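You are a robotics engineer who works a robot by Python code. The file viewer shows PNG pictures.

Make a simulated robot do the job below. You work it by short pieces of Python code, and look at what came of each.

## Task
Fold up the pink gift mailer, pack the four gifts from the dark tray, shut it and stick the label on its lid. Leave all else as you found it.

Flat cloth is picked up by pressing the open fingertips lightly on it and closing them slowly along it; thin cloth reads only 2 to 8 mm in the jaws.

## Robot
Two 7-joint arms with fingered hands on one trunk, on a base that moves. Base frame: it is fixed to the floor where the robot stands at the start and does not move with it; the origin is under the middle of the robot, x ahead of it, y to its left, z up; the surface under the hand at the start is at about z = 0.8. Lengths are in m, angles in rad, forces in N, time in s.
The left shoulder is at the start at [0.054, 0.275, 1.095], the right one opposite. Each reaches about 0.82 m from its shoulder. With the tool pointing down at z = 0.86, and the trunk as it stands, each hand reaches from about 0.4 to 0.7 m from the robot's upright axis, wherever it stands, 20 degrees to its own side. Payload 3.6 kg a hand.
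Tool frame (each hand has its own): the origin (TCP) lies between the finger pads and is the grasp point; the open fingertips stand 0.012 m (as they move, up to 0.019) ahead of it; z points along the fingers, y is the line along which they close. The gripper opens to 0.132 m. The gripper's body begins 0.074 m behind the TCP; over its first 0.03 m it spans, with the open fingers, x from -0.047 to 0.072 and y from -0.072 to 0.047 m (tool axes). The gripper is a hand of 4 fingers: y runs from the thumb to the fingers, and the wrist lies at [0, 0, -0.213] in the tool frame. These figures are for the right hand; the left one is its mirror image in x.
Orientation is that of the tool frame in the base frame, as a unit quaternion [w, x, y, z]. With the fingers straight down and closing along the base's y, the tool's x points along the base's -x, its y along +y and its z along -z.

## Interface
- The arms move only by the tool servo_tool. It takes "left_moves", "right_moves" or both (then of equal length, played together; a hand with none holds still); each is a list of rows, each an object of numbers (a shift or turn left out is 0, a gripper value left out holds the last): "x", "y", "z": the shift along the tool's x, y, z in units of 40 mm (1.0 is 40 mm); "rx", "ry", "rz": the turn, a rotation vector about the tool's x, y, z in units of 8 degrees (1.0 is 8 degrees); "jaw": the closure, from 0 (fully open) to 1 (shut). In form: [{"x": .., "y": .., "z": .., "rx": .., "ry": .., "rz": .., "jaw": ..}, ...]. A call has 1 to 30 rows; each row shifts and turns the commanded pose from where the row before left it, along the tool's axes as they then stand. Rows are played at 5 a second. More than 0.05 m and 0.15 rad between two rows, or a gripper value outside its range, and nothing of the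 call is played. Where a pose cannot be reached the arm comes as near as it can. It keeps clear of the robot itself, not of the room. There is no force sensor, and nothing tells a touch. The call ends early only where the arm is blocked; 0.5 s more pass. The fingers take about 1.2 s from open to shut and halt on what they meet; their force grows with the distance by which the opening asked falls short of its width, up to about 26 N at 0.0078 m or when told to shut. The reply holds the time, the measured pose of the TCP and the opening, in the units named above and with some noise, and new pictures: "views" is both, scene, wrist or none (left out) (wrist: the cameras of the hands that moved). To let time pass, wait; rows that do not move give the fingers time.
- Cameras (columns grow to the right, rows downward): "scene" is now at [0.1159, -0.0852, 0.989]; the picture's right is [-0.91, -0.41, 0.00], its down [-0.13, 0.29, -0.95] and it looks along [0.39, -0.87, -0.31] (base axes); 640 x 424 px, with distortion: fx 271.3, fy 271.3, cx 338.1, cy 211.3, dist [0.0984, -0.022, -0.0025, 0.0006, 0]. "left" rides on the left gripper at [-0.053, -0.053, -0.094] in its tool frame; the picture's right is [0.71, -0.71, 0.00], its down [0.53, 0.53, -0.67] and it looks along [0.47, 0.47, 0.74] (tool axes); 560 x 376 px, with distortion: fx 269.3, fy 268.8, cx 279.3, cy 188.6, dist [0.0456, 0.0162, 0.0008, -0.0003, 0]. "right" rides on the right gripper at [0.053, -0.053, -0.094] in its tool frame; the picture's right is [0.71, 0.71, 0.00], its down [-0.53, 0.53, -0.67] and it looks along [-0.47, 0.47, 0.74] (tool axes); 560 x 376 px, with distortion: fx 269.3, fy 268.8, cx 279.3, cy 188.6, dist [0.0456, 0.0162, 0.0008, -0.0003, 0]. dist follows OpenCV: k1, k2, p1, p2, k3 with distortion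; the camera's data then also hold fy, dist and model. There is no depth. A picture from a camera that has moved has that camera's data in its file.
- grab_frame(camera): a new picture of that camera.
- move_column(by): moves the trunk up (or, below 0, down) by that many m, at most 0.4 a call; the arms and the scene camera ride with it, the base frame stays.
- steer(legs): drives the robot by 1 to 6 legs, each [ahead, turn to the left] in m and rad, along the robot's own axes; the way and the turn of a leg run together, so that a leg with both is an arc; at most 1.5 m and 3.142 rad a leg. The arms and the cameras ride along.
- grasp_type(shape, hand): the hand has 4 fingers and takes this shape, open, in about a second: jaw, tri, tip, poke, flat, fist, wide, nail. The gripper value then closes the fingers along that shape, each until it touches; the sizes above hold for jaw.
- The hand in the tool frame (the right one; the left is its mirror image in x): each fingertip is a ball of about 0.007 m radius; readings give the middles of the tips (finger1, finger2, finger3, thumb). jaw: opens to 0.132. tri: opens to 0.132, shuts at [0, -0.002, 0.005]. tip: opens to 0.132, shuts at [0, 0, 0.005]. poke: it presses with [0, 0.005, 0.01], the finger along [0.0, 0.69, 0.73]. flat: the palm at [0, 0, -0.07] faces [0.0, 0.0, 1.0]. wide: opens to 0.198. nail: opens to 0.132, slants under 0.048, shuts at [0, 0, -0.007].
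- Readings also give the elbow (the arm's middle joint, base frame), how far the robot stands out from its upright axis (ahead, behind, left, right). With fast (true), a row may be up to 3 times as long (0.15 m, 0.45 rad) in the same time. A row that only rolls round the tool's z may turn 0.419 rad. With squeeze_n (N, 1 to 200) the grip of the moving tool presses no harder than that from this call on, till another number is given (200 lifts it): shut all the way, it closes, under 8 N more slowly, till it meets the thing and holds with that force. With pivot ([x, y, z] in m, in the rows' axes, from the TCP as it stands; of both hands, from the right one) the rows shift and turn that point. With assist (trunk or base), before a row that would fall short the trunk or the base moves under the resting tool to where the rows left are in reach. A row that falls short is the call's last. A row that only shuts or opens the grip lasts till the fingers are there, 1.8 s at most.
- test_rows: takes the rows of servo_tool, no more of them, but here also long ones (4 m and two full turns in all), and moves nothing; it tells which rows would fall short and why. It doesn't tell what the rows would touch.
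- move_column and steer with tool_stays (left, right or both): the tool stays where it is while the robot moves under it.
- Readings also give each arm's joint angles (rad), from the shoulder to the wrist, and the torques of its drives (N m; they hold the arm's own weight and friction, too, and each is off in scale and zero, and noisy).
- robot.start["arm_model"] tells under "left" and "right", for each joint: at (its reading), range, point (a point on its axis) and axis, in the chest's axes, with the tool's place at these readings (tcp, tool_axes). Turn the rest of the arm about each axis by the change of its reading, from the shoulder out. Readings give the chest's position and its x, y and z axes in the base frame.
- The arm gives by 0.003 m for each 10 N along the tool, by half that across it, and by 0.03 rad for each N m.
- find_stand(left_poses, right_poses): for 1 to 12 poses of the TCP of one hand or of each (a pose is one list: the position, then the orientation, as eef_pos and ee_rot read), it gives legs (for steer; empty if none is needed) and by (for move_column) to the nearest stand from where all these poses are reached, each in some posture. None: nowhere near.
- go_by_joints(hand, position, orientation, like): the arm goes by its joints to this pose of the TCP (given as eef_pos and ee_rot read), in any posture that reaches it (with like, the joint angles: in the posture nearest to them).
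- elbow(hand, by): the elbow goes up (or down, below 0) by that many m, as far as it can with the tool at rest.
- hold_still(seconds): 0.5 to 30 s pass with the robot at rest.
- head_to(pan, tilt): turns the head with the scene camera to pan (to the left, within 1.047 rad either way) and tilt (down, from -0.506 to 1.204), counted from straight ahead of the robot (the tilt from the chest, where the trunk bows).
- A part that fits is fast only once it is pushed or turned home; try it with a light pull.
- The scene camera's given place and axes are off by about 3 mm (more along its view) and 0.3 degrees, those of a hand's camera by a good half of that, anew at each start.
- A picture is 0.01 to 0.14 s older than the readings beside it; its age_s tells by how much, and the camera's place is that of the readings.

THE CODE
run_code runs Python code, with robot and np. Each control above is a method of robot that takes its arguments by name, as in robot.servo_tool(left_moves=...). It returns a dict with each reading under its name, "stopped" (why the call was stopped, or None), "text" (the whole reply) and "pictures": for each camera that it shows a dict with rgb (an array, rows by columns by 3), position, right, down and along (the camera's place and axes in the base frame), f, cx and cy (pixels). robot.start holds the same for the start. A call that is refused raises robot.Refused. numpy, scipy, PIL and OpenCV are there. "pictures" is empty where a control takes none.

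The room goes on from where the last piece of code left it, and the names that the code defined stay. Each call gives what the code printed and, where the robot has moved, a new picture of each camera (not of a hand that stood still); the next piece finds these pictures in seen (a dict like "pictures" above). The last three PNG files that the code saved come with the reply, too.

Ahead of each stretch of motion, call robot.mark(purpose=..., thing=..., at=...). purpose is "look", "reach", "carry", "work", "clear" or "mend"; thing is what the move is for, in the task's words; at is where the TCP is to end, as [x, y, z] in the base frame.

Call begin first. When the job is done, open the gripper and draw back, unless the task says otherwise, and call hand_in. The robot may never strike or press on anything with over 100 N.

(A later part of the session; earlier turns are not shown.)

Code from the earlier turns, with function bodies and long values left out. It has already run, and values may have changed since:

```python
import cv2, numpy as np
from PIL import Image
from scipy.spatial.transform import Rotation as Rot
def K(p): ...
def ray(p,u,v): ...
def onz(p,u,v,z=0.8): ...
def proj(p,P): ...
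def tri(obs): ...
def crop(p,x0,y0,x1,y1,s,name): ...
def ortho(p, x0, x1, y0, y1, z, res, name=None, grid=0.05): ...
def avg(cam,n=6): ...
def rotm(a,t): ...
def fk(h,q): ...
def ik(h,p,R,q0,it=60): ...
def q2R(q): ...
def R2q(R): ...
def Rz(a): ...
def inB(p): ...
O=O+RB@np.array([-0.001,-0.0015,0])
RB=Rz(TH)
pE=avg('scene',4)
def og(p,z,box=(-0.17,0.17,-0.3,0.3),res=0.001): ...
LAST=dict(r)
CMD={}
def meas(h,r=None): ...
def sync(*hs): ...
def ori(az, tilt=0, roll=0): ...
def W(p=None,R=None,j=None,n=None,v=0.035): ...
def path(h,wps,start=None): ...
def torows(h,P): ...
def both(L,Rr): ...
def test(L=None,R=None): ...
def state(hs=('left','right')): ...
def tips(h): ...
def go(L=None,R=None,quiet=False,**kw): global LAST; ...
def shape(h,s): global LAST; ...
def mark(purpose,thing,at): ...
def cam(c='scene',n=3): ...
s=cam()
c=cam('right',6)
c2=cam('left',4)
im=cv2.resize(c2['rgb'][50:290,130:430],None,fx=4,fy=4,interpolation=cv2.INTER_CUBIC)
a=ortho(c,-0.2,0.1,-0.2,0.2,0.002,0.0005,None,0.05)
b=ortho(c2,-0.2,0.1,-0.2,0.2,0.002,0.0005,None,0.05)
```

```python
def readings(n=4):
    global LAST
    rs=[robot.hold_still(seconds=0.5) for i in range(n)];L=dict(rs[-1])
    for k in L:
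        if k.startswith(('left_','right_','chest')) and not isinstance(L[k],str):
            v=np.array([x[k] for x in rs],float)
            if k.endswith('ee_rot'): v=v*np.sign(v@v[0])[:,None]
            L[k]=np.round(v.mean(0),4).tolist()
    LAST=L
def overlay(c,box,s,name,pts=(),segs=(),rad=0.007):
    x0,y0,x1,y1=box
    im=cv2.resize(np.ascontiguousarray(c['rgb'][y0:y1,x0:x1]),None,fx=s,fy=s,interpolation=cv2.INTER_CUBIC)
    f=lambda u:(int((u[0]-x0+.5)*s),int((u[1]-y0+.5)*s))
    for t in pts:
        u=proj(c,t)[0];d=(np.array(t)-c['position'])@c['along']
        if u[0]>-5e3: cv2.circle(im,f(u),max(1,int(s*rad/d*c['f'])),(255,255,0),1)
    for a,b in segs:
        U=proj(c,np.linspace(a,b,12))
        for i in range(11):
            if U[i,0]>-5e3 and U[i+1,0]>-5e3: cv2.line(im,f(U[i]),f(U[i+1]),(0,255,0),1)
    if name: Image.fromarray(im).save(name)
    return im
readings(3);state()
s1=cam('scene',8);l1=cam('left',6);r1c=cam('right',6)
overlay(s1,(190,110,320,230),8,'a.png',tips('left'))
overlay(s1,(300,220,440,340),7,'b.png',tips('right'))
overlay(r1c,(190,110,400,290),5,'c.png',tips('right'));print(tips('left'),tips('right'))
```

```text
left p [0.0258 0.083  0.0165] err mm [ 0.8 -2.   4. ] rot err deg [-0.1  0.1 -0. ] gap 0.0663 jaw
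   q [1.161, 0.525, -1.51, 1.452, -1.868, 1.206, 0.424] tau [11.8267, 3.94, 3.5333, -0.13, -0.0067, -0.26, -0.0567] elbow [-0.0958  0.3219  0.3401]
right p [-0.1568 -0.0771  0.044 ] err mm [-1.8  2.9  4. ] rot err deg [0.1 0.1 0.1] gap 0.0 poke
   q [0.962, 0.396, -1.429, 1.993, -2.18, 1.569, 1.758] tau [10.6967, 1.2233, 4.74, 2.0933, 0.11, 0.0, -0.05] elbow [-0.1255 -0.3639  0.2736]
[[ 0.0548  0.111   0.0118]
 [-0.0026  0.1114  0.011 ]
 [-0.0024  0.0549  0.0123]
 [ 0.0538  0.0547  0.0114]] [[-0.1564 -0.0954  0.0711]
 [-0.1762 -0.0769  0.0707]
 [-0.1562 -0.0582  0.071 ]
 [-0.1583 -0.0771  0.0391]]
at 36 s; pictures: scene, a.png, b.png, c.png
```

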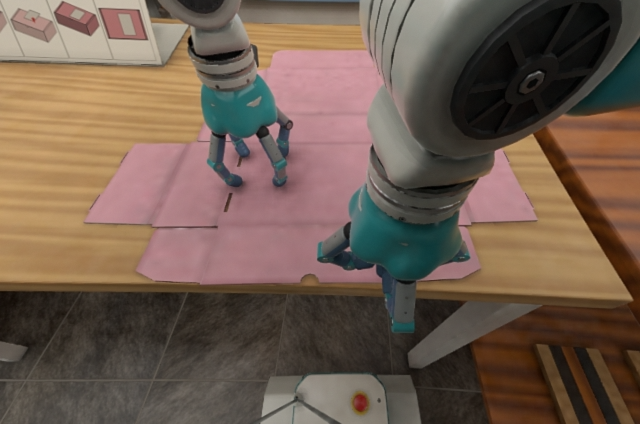

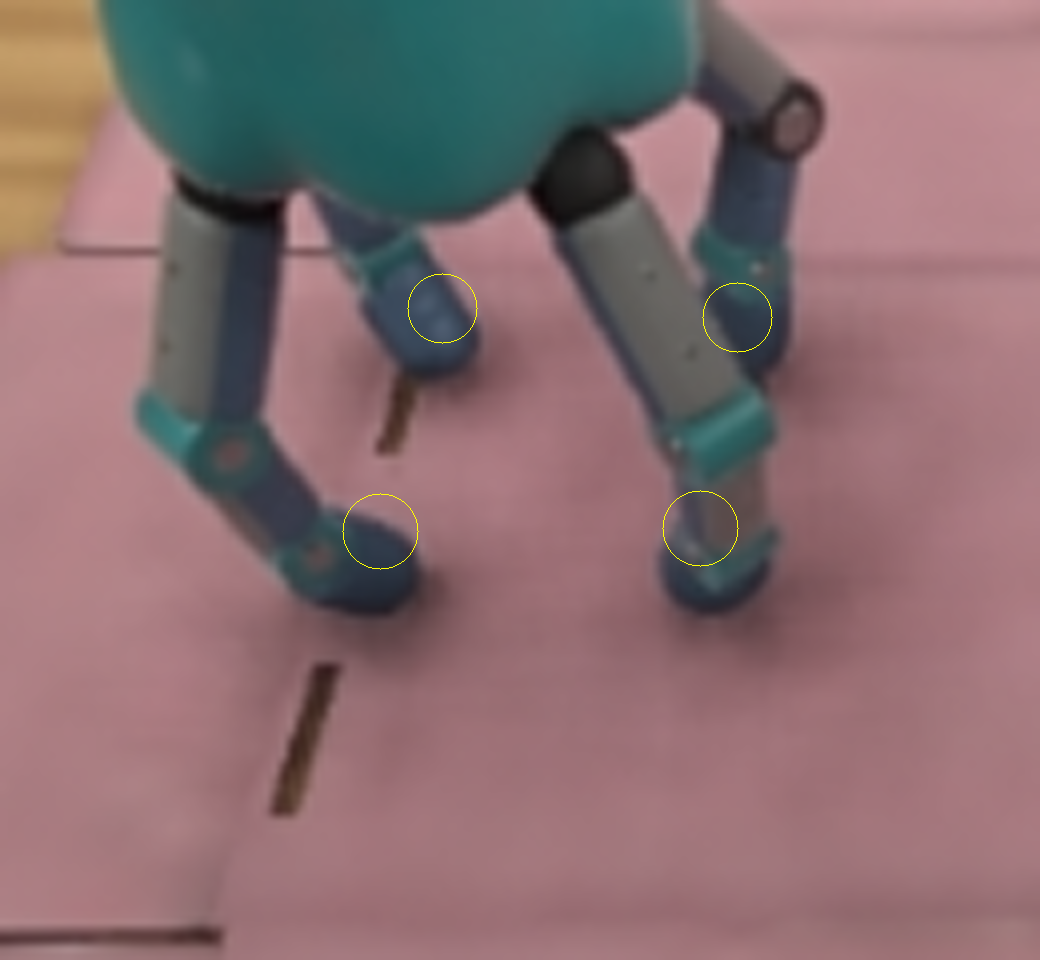

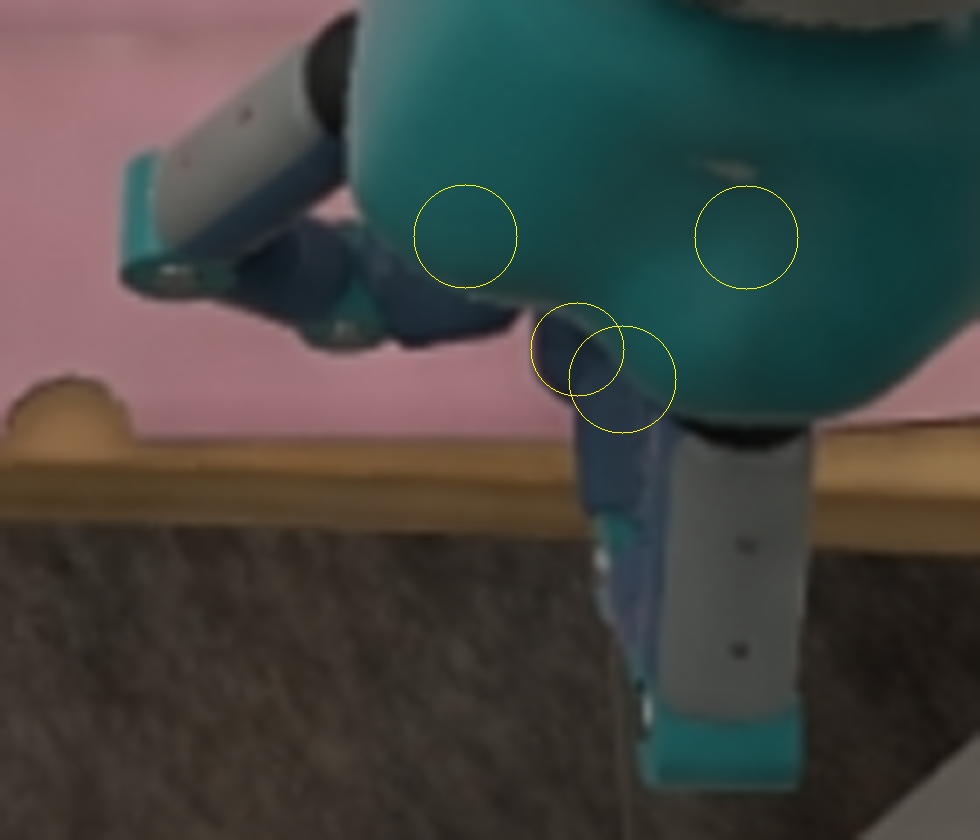

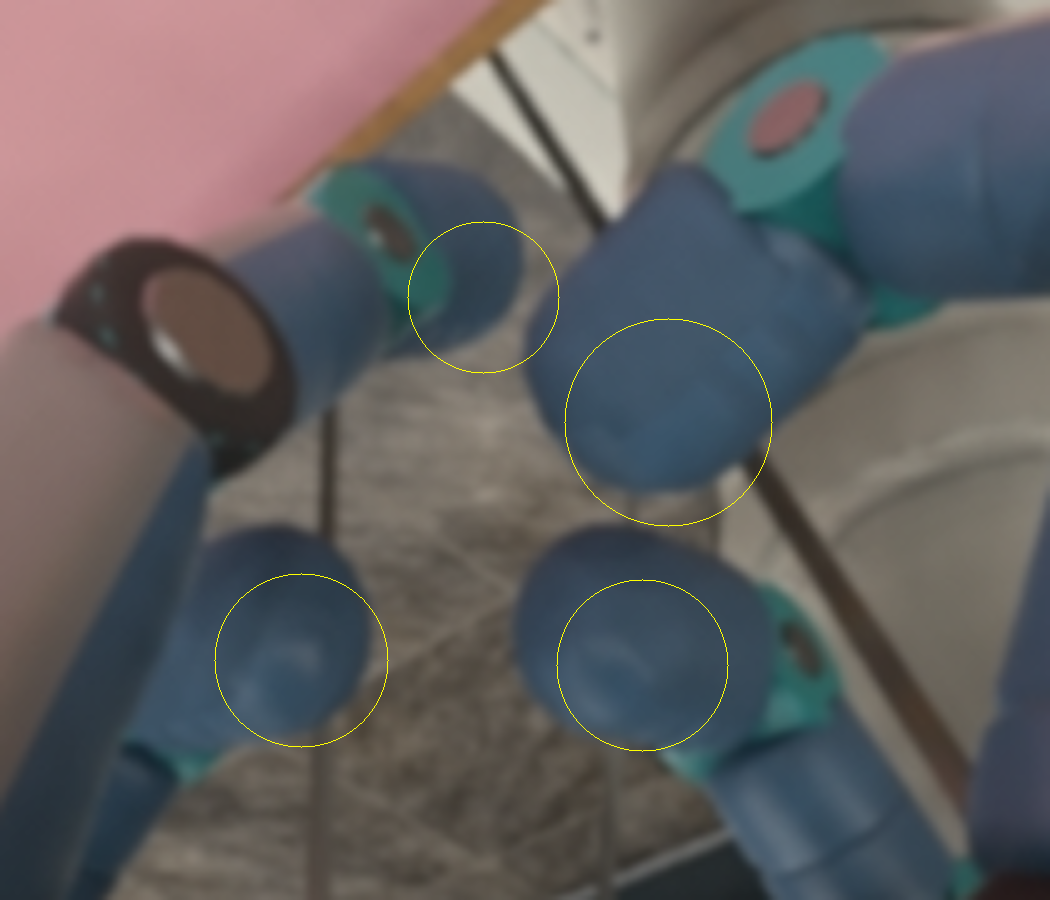

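```python
def blend(h,k=0.5):
    p,R=meas(h);pc,Rc=CMD[h]
    CMD[h]=(pc+k*(p-pc),Rot.from_rotvec(k*Rot.from_matrix(R@Rc.T).as_rotvec()).as_matrix()@Rc)
blend('right',0.6)
POKE=np.array([0,0.0034,0.003])
def tipW(pt,R,off=POKE,**k): return W(np.array(pt)-R@off,R,**k)
Rw=ori(180,15,180)
Rr=[W([-0.18,-0.085,0.04],ori(180,5,-90),n=11),tipW([-0.197,-0.08,0.005],Rw,n=11)]
test(R=Rr)
go(L=[W([0.003,0.085,0.0125],n=6)],R=Rr)
s=cam();ortho(s,-0.22,0.2,-0.33,0.33,0.002,0.0006,'a.png');
```

```text
24 rows: every row is in reach
right fingertips at the last pose, as now bent (base frame): [[0.048, -0.734, 0.833], [0.06, -0.757, 0.838], [0.038, -0.771, 0.833], [0.052, -0.755, 0.802]]
["left joints allow a turn about the tool's z of: [3.491, -3.142]", "right joints allow a turn about the tool's z of: [4.363, -0.349]"]
left p [0.0029 0.0836 0.0152] err mm [-0.1 -1.4  2.7] rot err deg [0.2 0.1 0. ] gap 0.0664 jaw
   q [1.15, 0.553, -1.524, 1.55, -1.902, 1.215, 0.501] tau [11.6, 3.62, 3.32, -0.34, 0.06, -0.28, -0.1] elbow [-0.0992  0.3327  0.3396]
right p [-0.2017 -0.0811  0.0072] err mm [-0.7 -1.1  0.2] rot err deg [-0.1 -0.1 -0. ] gap 0.0 poke
   q [1.538, 0.056, -2.136, 2.087, -2.339, 1.161, -0.497] tau [10.55, 2.21, 3.63, 0.79, 0.14, 0.01, -0.08] elbow [-0.0834 -0.2237  0.3994]
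at 41 s; pictures: scene, right, left, a.png
```

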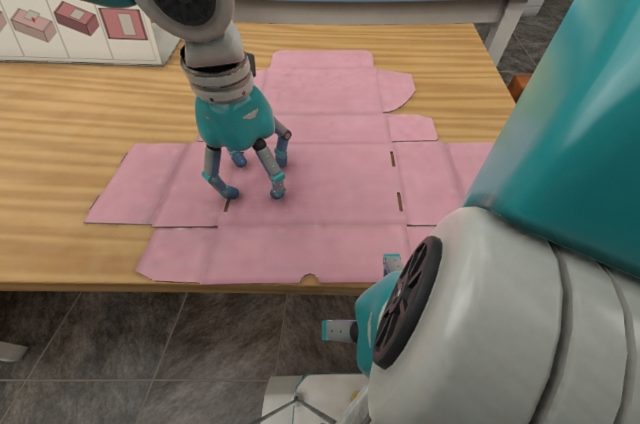

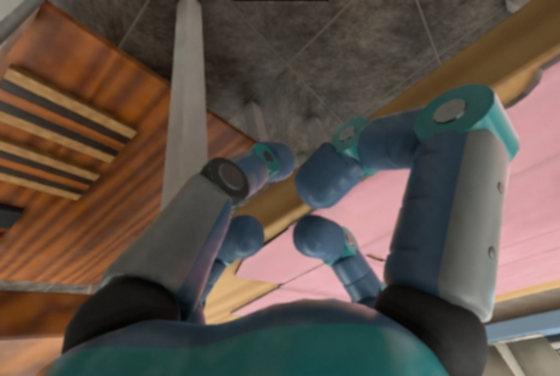

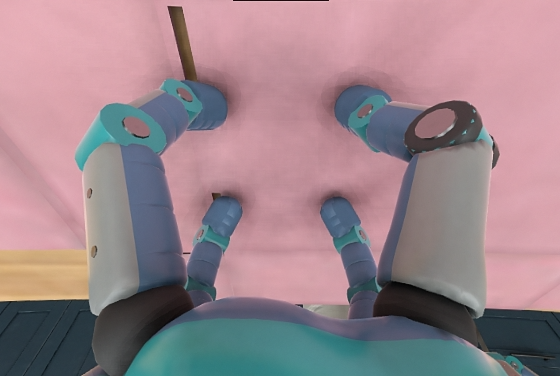

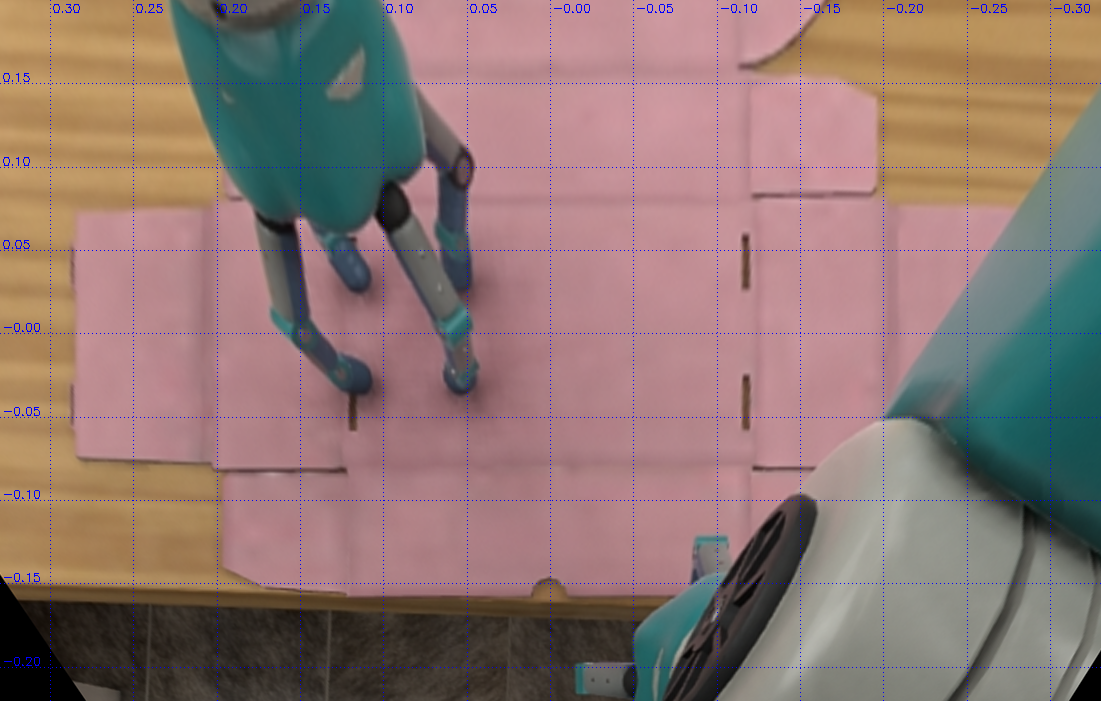

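```python
r2=cam('right',6);l2=cam('left',4)
print(r2['position'],tips('right'))
a=ortho(r2,-0.2,0.1,-0.3,0.1,0.002,0.0004,'a.png',0.05)
overlay(r2,(0,0,560,376),2,'b.png',tips('right'),[([-0.157,-0.121,0.002],[-0.157,0.121,0.002])]);
def force(h,tau,tau0):
    p,R,P,A=fk(h,LAST[h+'_joint angles']);J=np.cross(A,p-P)
    C=RB.T@np.array(LAST['chest axes']).T
    return -C@np.linalg.lstsq(J,np.array(tau)-np.array(tau0),rcond=None)[0]
print(force('left',[11.83,3.94,3.53,-0.13,0,-0.26,-0.06],[14.14,5.24,5.05,0.15,-0.04,0.06,0.02]))
print(force('left',LAST['left_joint torques'],[14.14,5.24,5.05,0.15,-0.04,0.06,0.02]))
```

```text
[-0.2767 -0.0282  0.0831] [[-0.2092 -0.0627  0.0332]
 [-0.19   -0.0813  0.038 ]
 [-0.2093 -0.0999  0.0331]
 [-0.199  -0.0811  0.0029]]
[-0.3599  2.0201  7.2331]
[-0.726   2.5523  8.5438]
at 41 s; pictures: a.png, b.png
```

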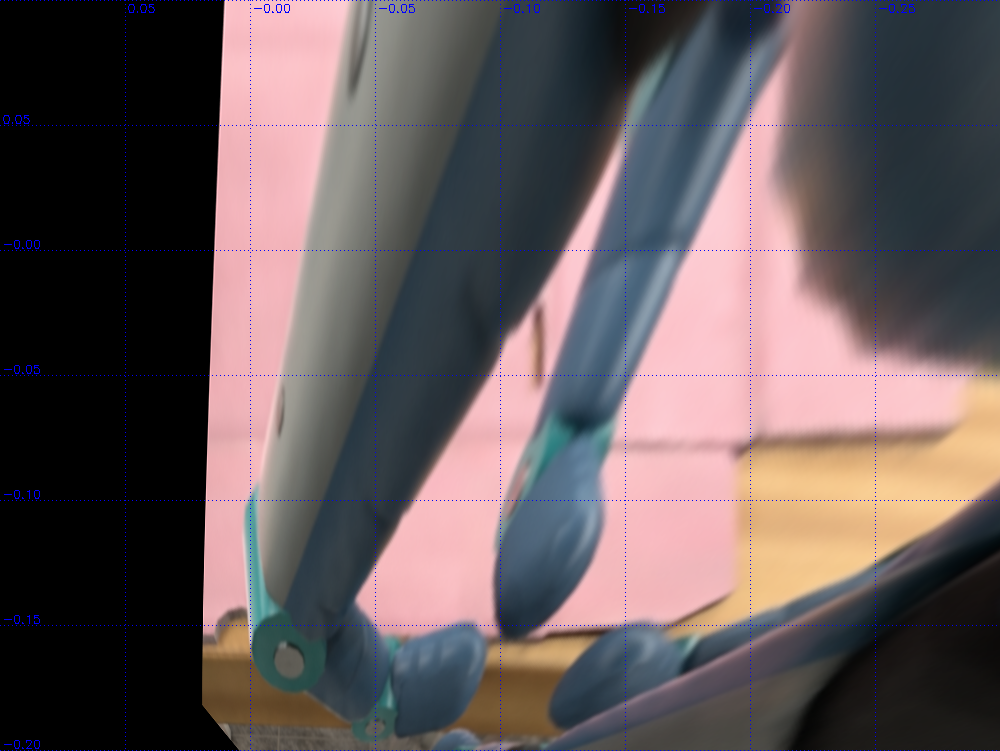

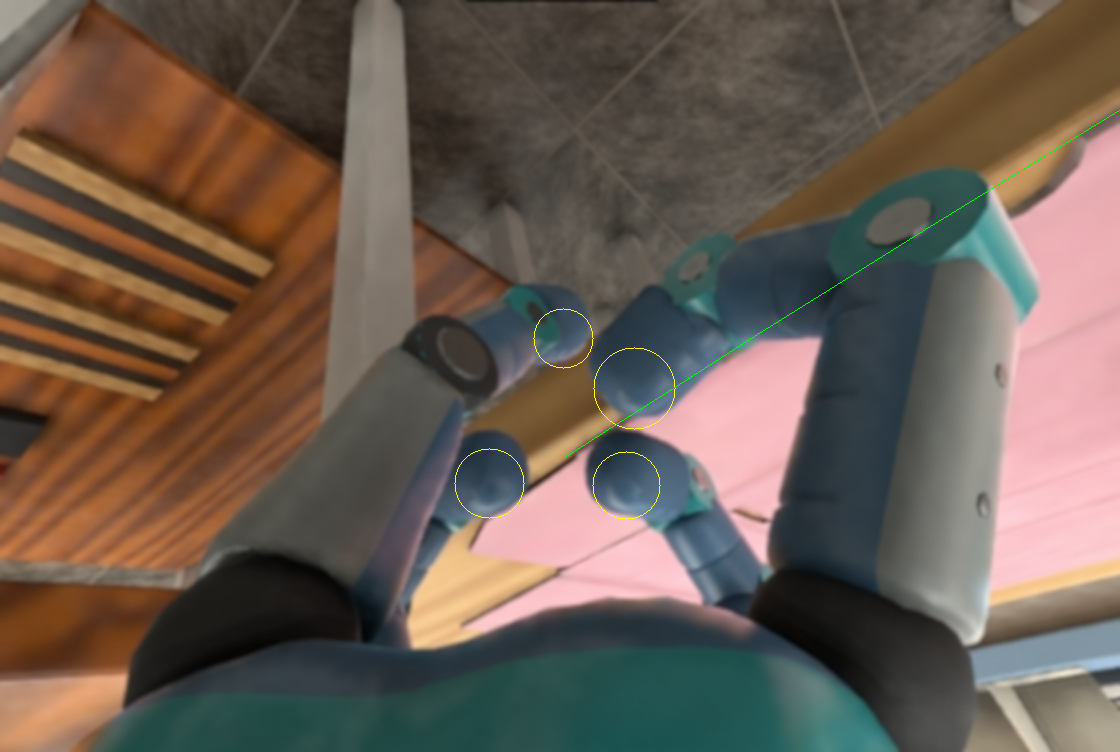

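```python
Rw=ori(180,18,180)
mark('work','front wall of the pink gift mailer',[-0.145,-0.108,0.025])
go(R=[tipW([-0.18,-0.1,0.02],Rw,n=2),tipW([-0.1615,-0.108,0.014],Rw,n=2),tipW([-0.1615,-0.108,0.0065],Rw,n=2)])
print(tips('right')[3])
go(R=[tipW([-0.150,-0.108,0.0065],Rw,n=4)])
print(tips('right')[3])
go(R=[tipW([-0.147,-0.108,0.013],Rw,n=2),tipW([-0.143,-0.108,0.024],Rw,n=2)])
print(tips('right')[3])
```

```text
["right joints allow a turn about the tool's z of: [4.538, -0.524]"]
right p [-0.166  -0.1103  0.0094] err mm [-0.4 -2.3  1.1] rot err deg [0.  0.2 0.1] gap 0.0 poke
   q [1.562, 0.157, -2.192, 2.115, -2.417, 1.131, -0.513] tau [10.35, 2.79, 2.75, 0.25, -0.05, 0.2, -0.02] elbow [-0.0765 -0.2512  0.4135]
[-0.1632 -0.1098  0.0068]
["right joints allow a turn about the tool's z of: [4.538, -0.698]"]
right p [-0.1577 -0.1096  0.0121] err mm [-3.5 -1.6  3.8] rot err deg [0.  0.3 0.2] gap 0.0 poke
   q [1.576, 0.171, -2.187, 2.101, -2.4, 1.103, -0.541] tau [11.45, 4.7, 1.88, -2.2, -0.44, 0.47, -0.05] elbow [-0.0732 -0.2537  0.4199]
[-0.1558 -0.1097  0.0087]
["right joints allow a turn about the tool's z of: [4.538, -0.698]"]
right p [-0.1479 -0.1089  0.0255] err mm [-0.8 -0.9 -0.3] rot err deg [0.1 0.2 0. ] gap 0.0 poke
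   q [1.616, 0.199, -2.168, 2.122, -2.37, 1.091, -0.562] tau [11.42, 3.6, 3.63, 0.86, -0.02, 0.14, -0.02] elbow [-0.0715 -0.2561  0.4362]
[-0.1485 -0.1095  0.0192]
at 46 s; pictures: scene, right
```

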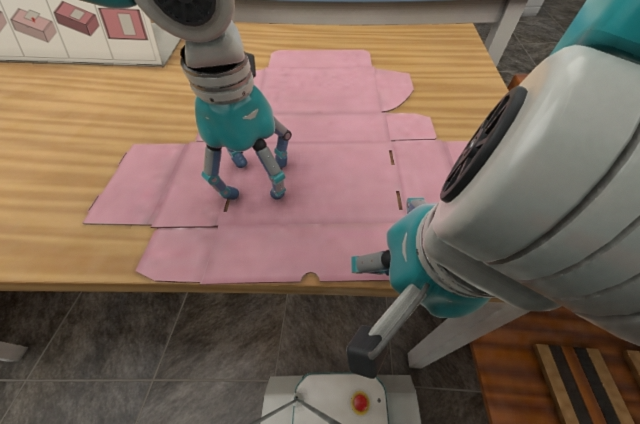

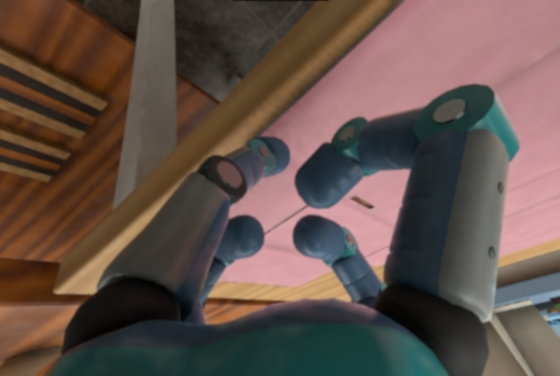

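```python
def toolcam(h):
    sg=1 if h=='right' else -1
    p=robot.start['pictures'][h];P=np.array(robot.start[h+'_eef_pos']);R=q2R(robot.start[h+'_ee_rot'])
    q=dict(p);q['position']=R.T@(p['position']-P)
    for k in ['right','down','along']:q[k]=R.T@p[k]
    return q
def onpl(p,u,v,ax,val):
    d=ray(p,u,v);o=np.array(p['position']);return o+d*(val-o[ax])/d[ax]
tr=toolcam('right');tl=toolcam('left');print(tr['position'],tl['position'])
print('nail thumb PIP,DIP,tip',onpl(tr,119,112,0,0.009),onpl(tr,192,103.5,0,0.008),onpl(tr,227,138,0,0))
print('poke thumb',onpl(tr,231,175.5,0,0.009),onpl(tr,266.5,156.5,0,0.008),onpl(tr,280.5,162.5,0,0))
print('poke f1',onpl(tr,450,112,1,-0.009),onpl(tr,347,133,1,-0.008),onpl(tr,320,185,1,0))
print('open thumb',onpl(tr,100,108,0,0.009),onpl(tr,106,39,0,0.008),onpl(tr,100,28,0,0))
print('jaw.5 left thumb',onpl(tl,435,121,0,-0.009),onpl(tl,364,110,0,-0.008),onpl(tl,356,107,0,0))
print('open left thumb',onpl(tl,445,121,0,-0.009),onpl(tl,443,52,0,-0.008),onpl(tl,455,40,0,0))
print(force('right',[11.45,4.7,1.88,-2.2,-0.44,0.47,-0.05],[11.42,3.6,3.63,0.86,-0.02,0.14,-0.02]))
print(force('right',[10.35,2.79,2.75,0.25,-0.05,0.2,-0.02],[11.42,3.6,3.63,0.86,-0.02,0.14,-0.02]))
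s=cam();ortho(s,-0.22,0.2,-0.33,0.33,0.002,0.0006,'a.png');
r3=cam('right');ortho(r3,-0.2,0.1,-0.3,0.1,0.002,0.0004,'b.png',0.05);
```

```text
[ 0.0545 -0.0528 -0.0927] [-0.054  -0.0529 -0.0947]
nail thumb PIP,DIP,tip [ 0.009  -0.0581 -0.035 ] [ 0.008  -0.0457 -0.0092] [ 0.     -0.0273  0.0006]
poke thumb [ 0.009  -0.0272 -0.0308] [ 0.008  -0.0131 -0.0058] [0.     0.0029 0.0133]
poke f1 [ 0.0611 -0.009  -0.0395] [ 0.0392 -0.008  -0.0198] [ 0.0216  0.     -0.0233]
open thumb [ 0.009  -0.0609 -0.0374] [ 0.008  -0.0712 -0.0106] [ 0.     -0.0775  0.0066]
jaw.5 left thumb [-0.009  -0.0567 -0.0395] [-0.008  -0.0447 -0.0146] [ 0.     -0.0412  0.0051]
open left thumb [-0.009  -0.058  -0.0413] [-0.008  -0.0681 -0.016 ] [-0.     -0.0748 -0.001 ]
[-6.2785 -0.6466  9.5715]
[-0.614  -0.7638  6.0745]
at 46 s; pictures: a.png, b.png
```

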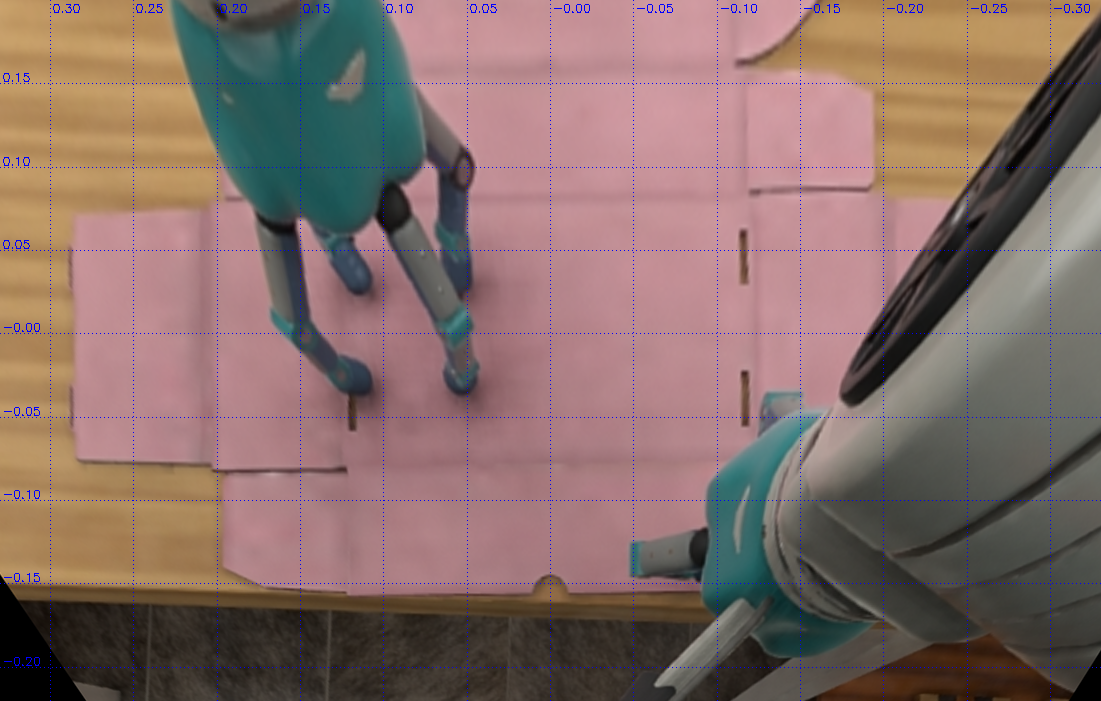

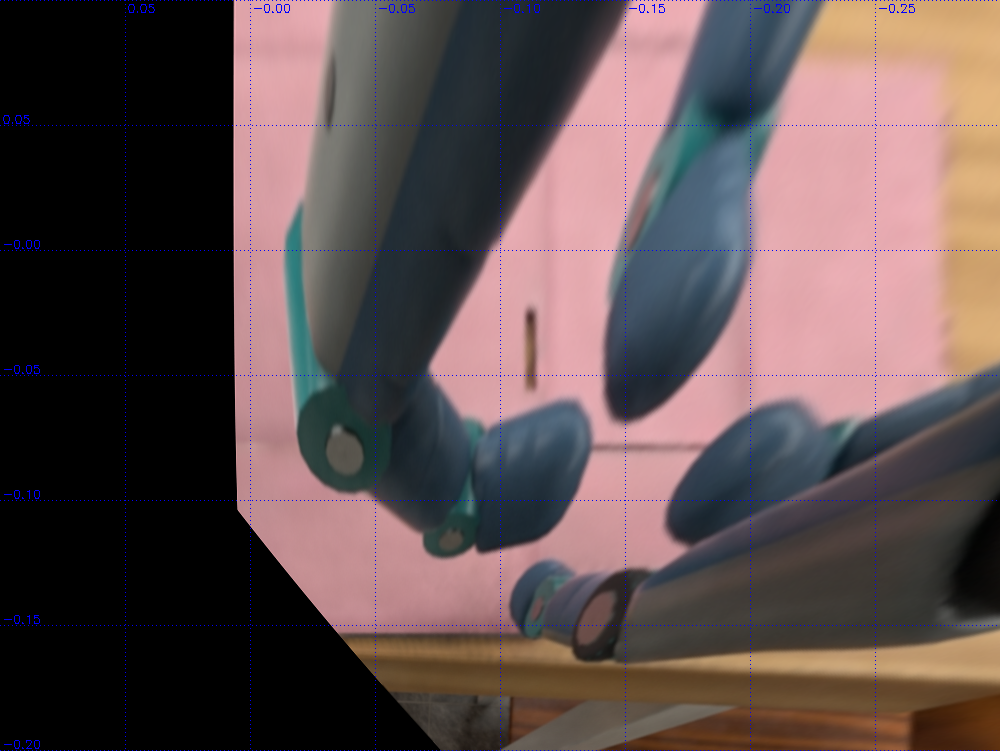

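```python
print(LAST['right_fingertips'])
readings(1);print(LAST['right_fingertips']);state()
r3=cam('right',6)
overlay(r3,(190,100,400,290),5,'a.png',tips('right'));
s=cam('scene',6);crop(s,330,180,450,310,8,'b.png')
```

```text
[[0.0183, -0.0004, -0.0271], [0.0007, 0.0203, -0.0264], [-0.0189, -0.0006, -0.027], [-0.0006, -0.0025, 0.0058]]
[[0.0183, -0.0004, -0.0271], [0.0007, 0.0203, -0.0264], [-0.0189, -0.0006, -0.027], [0.0002, 0.0004, 0.0061]]
left p [0.0028 0.083  0.0167] err mm [-0.2 -2.   4.2] rot err deg [0.2 0.1 0. ] gap 0.0657 jaw
   q [1.15, 0.553, -1.524, 1.552, -1.902, 1.215, 0.503] tau [11.2, 4.0, 3.62, -0.46, -0.01, -0.23, -0.11] elbow [-0.0975  0.332   0.3395]
right p [-0.1478 -0.109   0.0255] err mm [-0.6 -1.  -0.3] rot err deg [0.1 0.2 0. ] gap 0.0 poke
   q [1.616, 0.199, -2.168, 2.122, -2.37, 1.091, -0.562] tau [11.23, 3.06, 3.39, 0.63, 0.03, 0.17, -0.03] elbow [-0.0715 -0.2561  0.4362]
at 46 s; pictures: scene, a.png, b.png
```

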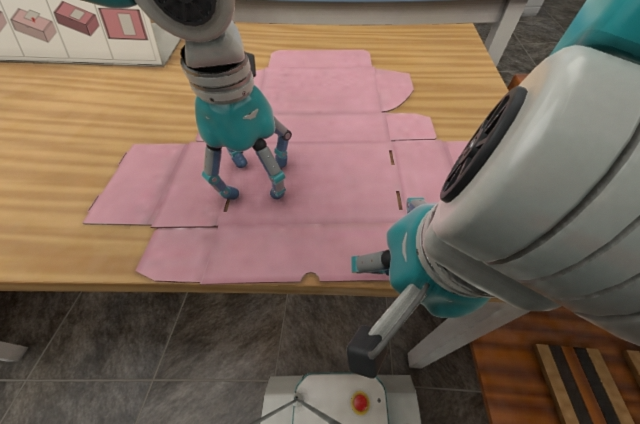

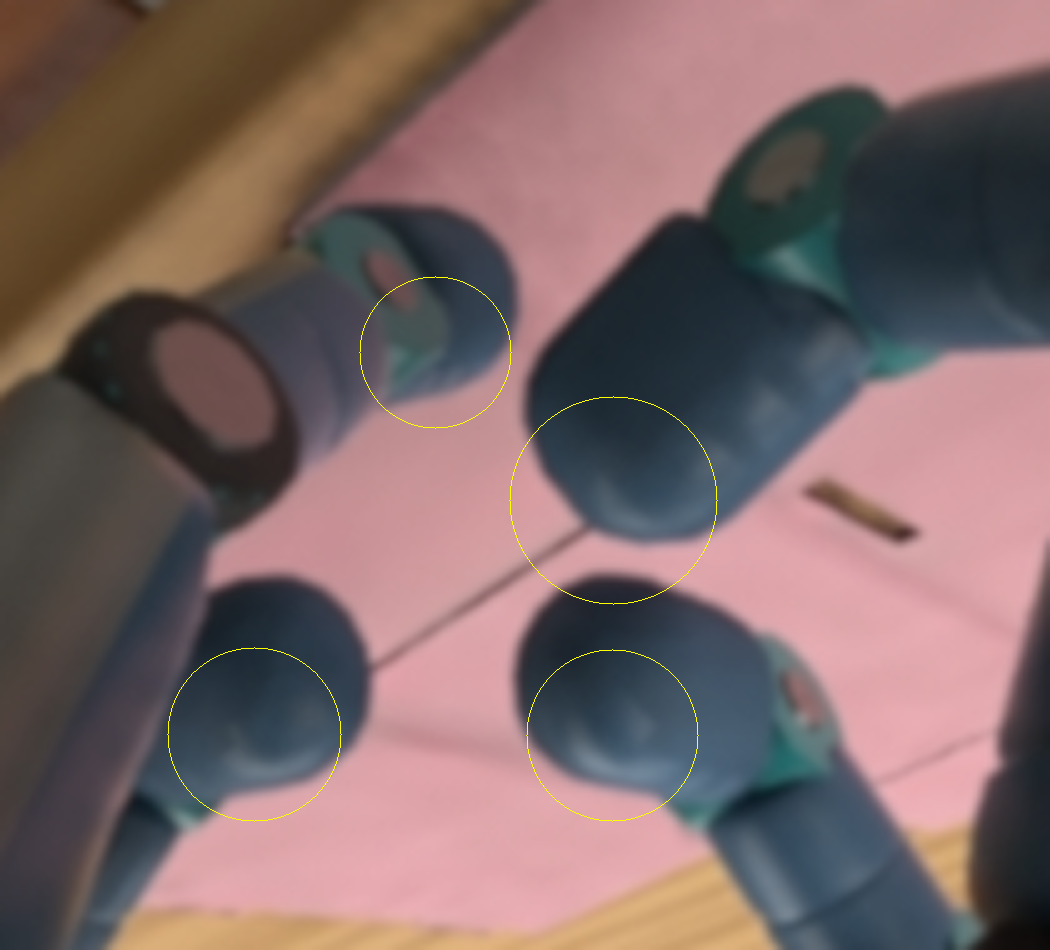

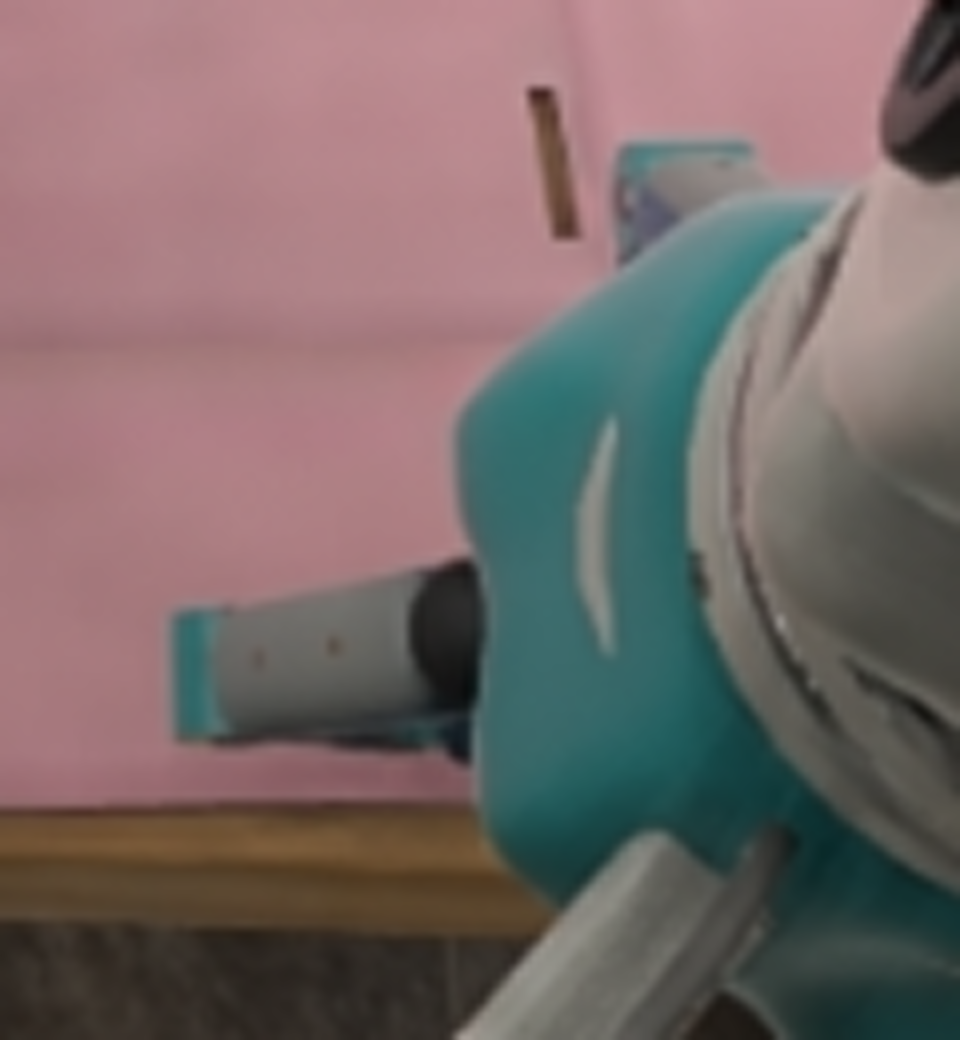

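```python
def camtcp(c,h):
    t=tr if h=='right' else tl
    Mc=np.stack([c['right'],c['down'],c['along']],1);Mt=np.stack([t['right'],t['down'],t['along']],1)
    R=Mc@Mt.T;return c['position']-R@np.array([0.0533 if h=='right' else -0.0533,-0.0533,-0.094]),R
for nm,cc,h in [('c',c,'right'),('r1c',r1c,'right'),('r2',r2,'right'),('r3',r3,'right'),('c2',c2,'left'),('l1',l1,'left'),('l2',l2,'left')]:
    print(nm,camtcp(cc,h)[0])
print(CMD['right'][0],CMD['left'][0])
for i in range(4):
    g=robot.grab_frame(camera='right');print(g['pictures']['right']['position'],g['pictures']['right']['along'],g['text'])
for h in ['left','right']:
    C=np.array(LAST['chest axes']).T;p,R,P,A=fk(h,LAST[h+'_joint angles']);print(h,RB.T@(np.array(LAST['chest position'])+C@p-O),meas(h)[0])
for nm,cc in [('pE',inB(pE)),('s1',s1),('s',s)]: print(nm,cc['position'],cc['along'])
```

```text
c [-0.1548 -0.078   0.0417]
r1c [-0.1558 -0.075   0.043 ]
r2 [-0.2008 -0.0819  0.0063]
r3 [-0.1465 -0.1075  0.0235]
c2 [0.0244 0.0864 0.0287]
l1 [0.0249 0.0839 0.0169]
l2 [0.0027 0.0838 0.0165]
[-0.1472 -0.108   0.0258] [0.003  0.085  0.0125]
[ 0.0324 -0.7212  0.8966] [ 0.5259 -0.6372 -0.5634] taken
[ 0.0324 -0.7212  0.8966] [ 0.5259 -0.6372 -0.5634] taken
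[ 0.0324 -0.7212  0.8966] [ 0.5259 -0.6372 -0.5634] taken
[ 0.0324 -0.7212  0.8966] [ 0.5259 -0.6372 -0.5634] taken
left [0.0021 0.0832 0.0173] [0.0028 0.083  0.0167]
right [-0.1479 -0.1087  0.0271] [-0.1478 -0.109   0.0255]
pE [-0.2724 -0.0318  0.3034] [ 0.5828 -0.0018 -0.8126]
s1 [-0.2725 -0.0318  0.3007] [ 0.5829 -0.0018 -0.8126]
s [-0.2725 -0.0319  0.3006] [ 0.5829 -0.0017 -0.8126]
at 46 s; pictures: none, as the robot has not moved
```

```python
mark('reach','front wall of the pink gift mailer',[-0.135,-0.108,0.002])
shape('right','nail')
NT=np.array([0,-0.027,-0.007]);Rn=ori(180,5,180)
go(R=[tipW([-0.160,-0.108,0.022],Rn,NT,j=0.7,n=5),W(n=2),tipW([-0.162,-0.108,0.013],Rn,NT,n=2)])
print(tips('right'));t0=LAST['right_joint torques']
go(R=[tipW([-0.162,-0.108,0.007],Rn,NT,n=3)])
print(tips('right'),force('right',LAST['right_joint torques'],t0))
c=cam('right',4);crop(c,150,70,400,290,5,'a.png')
```

```text
right nail None [[0.0887, -0.0002, -0.0039], [0.0002, 0.0719, 0.0061], [-0.0885, -0.0001, -0.0042], [0.0002, -0.0698, 0.007]]
["right joints allow a turn about the tool's z of: [5.061, -1.047]"]
right p [-0.1336 -0.1095  0.0085] err mm [ 0.8 -1.5  0.1] rot err deg [-0.  -0.2  0.2] gap 0.0443 nail
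   q [1.641, 0.257, -2.192, 1.967, -2.094, 0.775, -0.869] tau [11.43, 3.35, 3.34, 0.39, 0.02, 0.08, 0.01] elbow [-0.0694 -0.2678  0.4508]
[[-0.1348 -0.0142  0.0161]
 [-0.1085 -0.1101  0.0178]
 [-0.1341 -0.2024  0.0141]
 [-0.1631 -0.1092  0.0123]]
["right joints allow a turn about the tool's z of: [5.061, -1.047]"]
right p [-0.1341 -0.109   0.0016] err mm [ 0.4 -1.  -0.8] rot err deg [-0.  -0.2  0.2] gap 0.0388 nail
   q [1.625, 0.248, -2.197, 1.95, -2.101, 0.773, -0.871] tau [11.86, 4.05, 3.22, 0.14, 0.09, -0.04, -0.08] elbow [-0.0685 -0.2709  0.4408]
[[-0.1352 -0.0138  0.0092]
 [-0.1089 -0.1096  0.0109]
 [-0.1334 -0.201   0.0078]
 [-0.1606 -0.1082  0.0065]] [-0.7259  0.676  -1.0819]
at 50 s; pictures: scene, right, a.png
```

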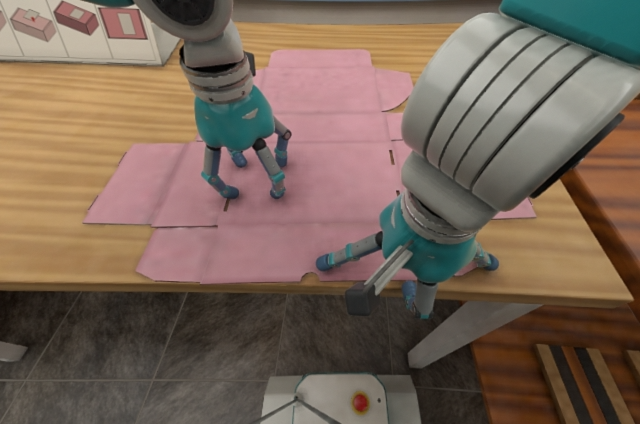

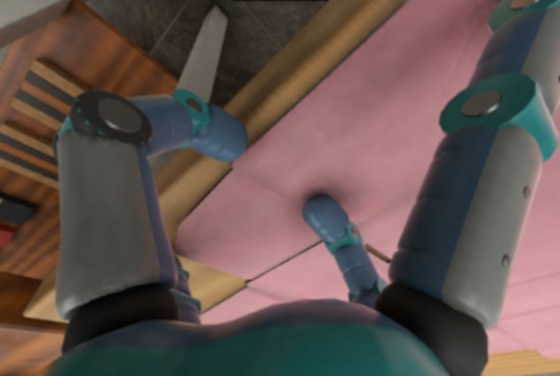

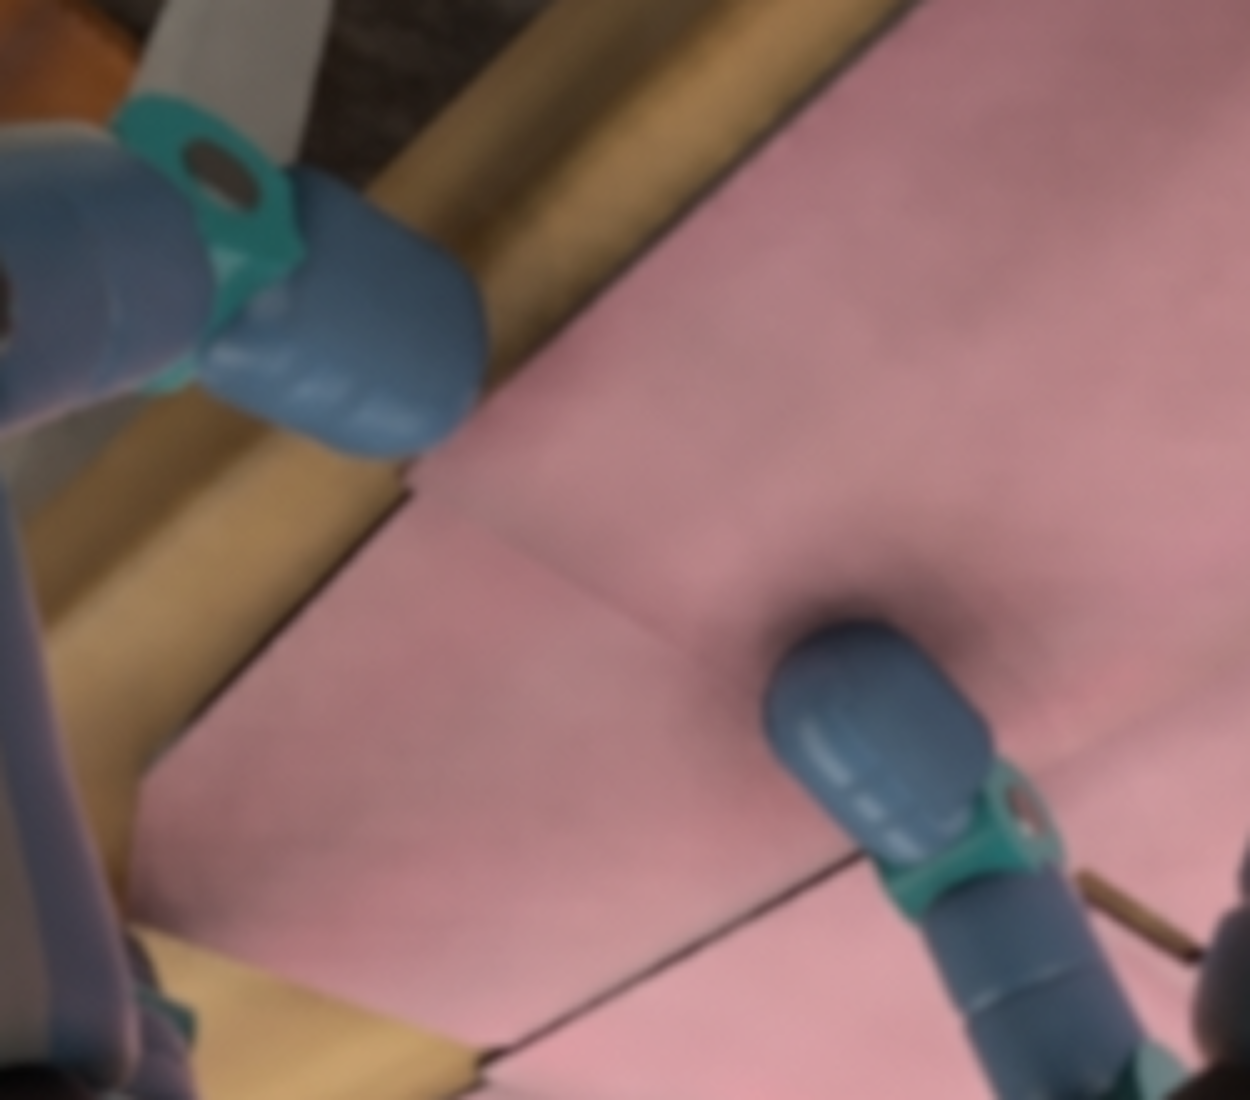

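```python
mark('work','front wall of the pink gift mailer',[-0.125,-0.108,0.002])
Rn=ori(180,7,180)
go(R=[tipW([-0.160,-0.108,0.0048],Rn,NT,n=3)])
print(tips('right'),force('right',LAST['right_joint torques'],t0),camtcp(cam('right',1),'right')[0])
c=cam('right',4);a=overlay(c,(150,70,400,290),3,None)
go(R=[tipW([-0.152,-0.108,0.0048],Rn,NT,n=4)])
print(tips('right'),force('right',LAST['right_joint torques'],t0),camtcp(cam('right',1),'right')[0])
c=cam('right',4);b=overlay(c,(150,70,400,290),3,None);Image.fromarray(np.hstack([a,b])).save('a.png')
```

```text
["right joints allow a turn about the tool's z of: [5.061, -0.873]"]
right p [-0.1324 -0.1084  0.0025] err mm [-0.  -0.4  1.4] rot err deg [0.  0.4 0.1] gap 0.0396 nail
   q [1.618, 0.244, -2.196, 1.96, -2.147, 0.803, -0.833] tau [11.54, 3.75, 2.8, -0.5, -0.16, 0.26, 0.0] elbow [-0.0722 -0.2686  0.4369]
[[-0.1335 -0.0132  0.0101]
 [-0.1075 -0.109   0.0124]
 [-0.1322 -0.2031  0.0097]
 [-0.1597 -0.108   0.0072]] [-1.8173  0.06    2.3061] [-0.1316 -0.1079  0.0006]
["right joints allow a turn about the tool's z of: [5.061, -0.873]"]
right p [-0.1275 -0.1087  0.004 ] err mm [-3.2 -0.7  2.9] rot err deg [0.1 0.6 0.3] gap 0.0399 nail
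   q [1.625, 0.251, -2.197, 1.948, -2.124, 0.784, -0.86] tau [12.28, 4.9, 1.78, -2.08, -0.34, 0.64, -0.1] elbow [-0.0692 -0.2714  0.4412]
[[-0.1289 -0.0135  0.0119]
 [-0.1026 -0.1093  0.0139]
 [-0.127  -0.2034  0.011 ]
 [-0.1561 -0.1088  0.0088]] [-5.2902  1.0384  4.3606] [-0.1271 -0.1071  0.0027]
at 52 s; pictures: scene, right, a.png
```

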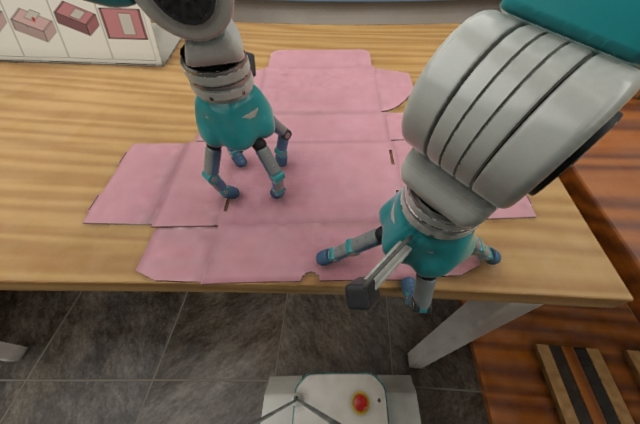

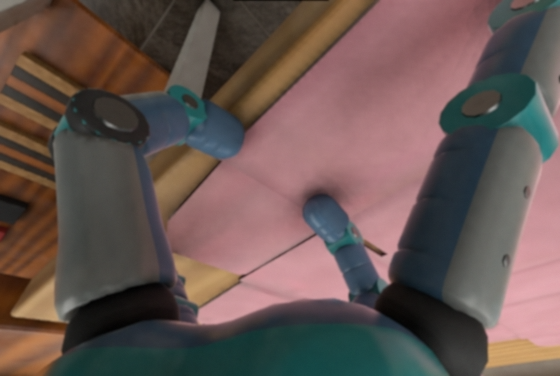

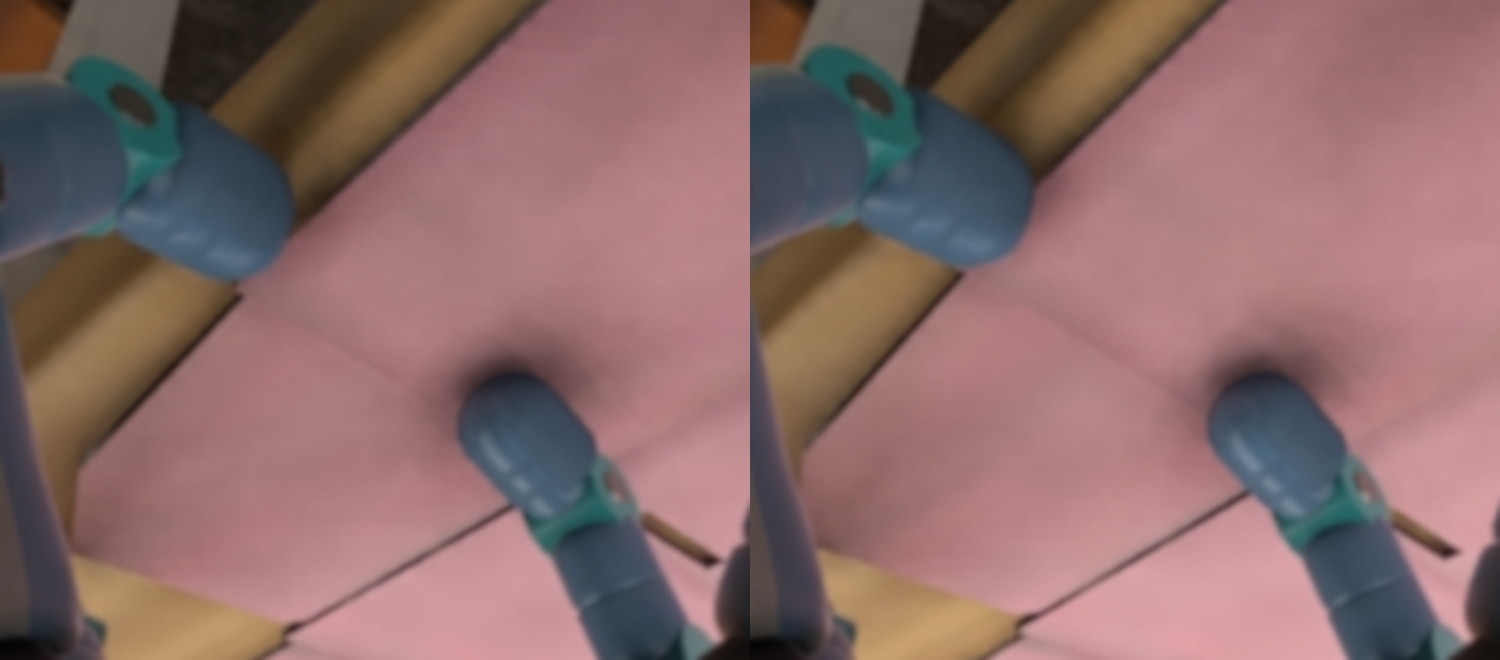

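```python
LAST=dict(robot.hold_still(seconds=1.5));print(force('right',LAST['right_joint torques'],t0),tips('right')[3])
go(R=[tipW([-0.148,-0.108,0.0058],Rn,NT,n=3)])
print(tips('right'),force('right',LAST['right_joint torques'],t0),camtcp(cam('right',1),'right')[0])
c=cam('right',4);a=overlay(c,(150,70,400,290),3,None);Image.fromarray(np.hstack([b,a])).save('a.png')
s=cam();ortho(s,-0.22,0.2,-0.33,0.33,0.002,0.0006,'b.png');
```

```text
[-5.2931  0.0986  5.2547] [-0.1553 -0.1104  0.0077]
["right joints allow a turn about the tool's z of: [5.061, -1.047]"]
right p [-0.1232 -0.1094  0.0022] err mm [-2.8 -1.4  0.1] rot err deg [0.1 0.5 0.3] gap 0.0395 nail
   q [1.627, 0.251, -2.199, 1.937, -2.115, 0.778, -0.873] tau [12.89, 4.76, 2.86, -1.89, -0.4, 0.34, 0.0] elbow [-0.0661 -0.2724  0.4428]
[[-0.1246 -0.0142  0.0099]
 [-0.0982 -0.11    0.0121]
 [-0.1227 -0.2041  0.0093]
 [-0.1502 -0.1094  0.0061]] [-4.8722 -0.2156  1.7274] [-0.1223 -0.1085  0.0021]
at 55 s; pictures: scene, right, a.png, b.png
```

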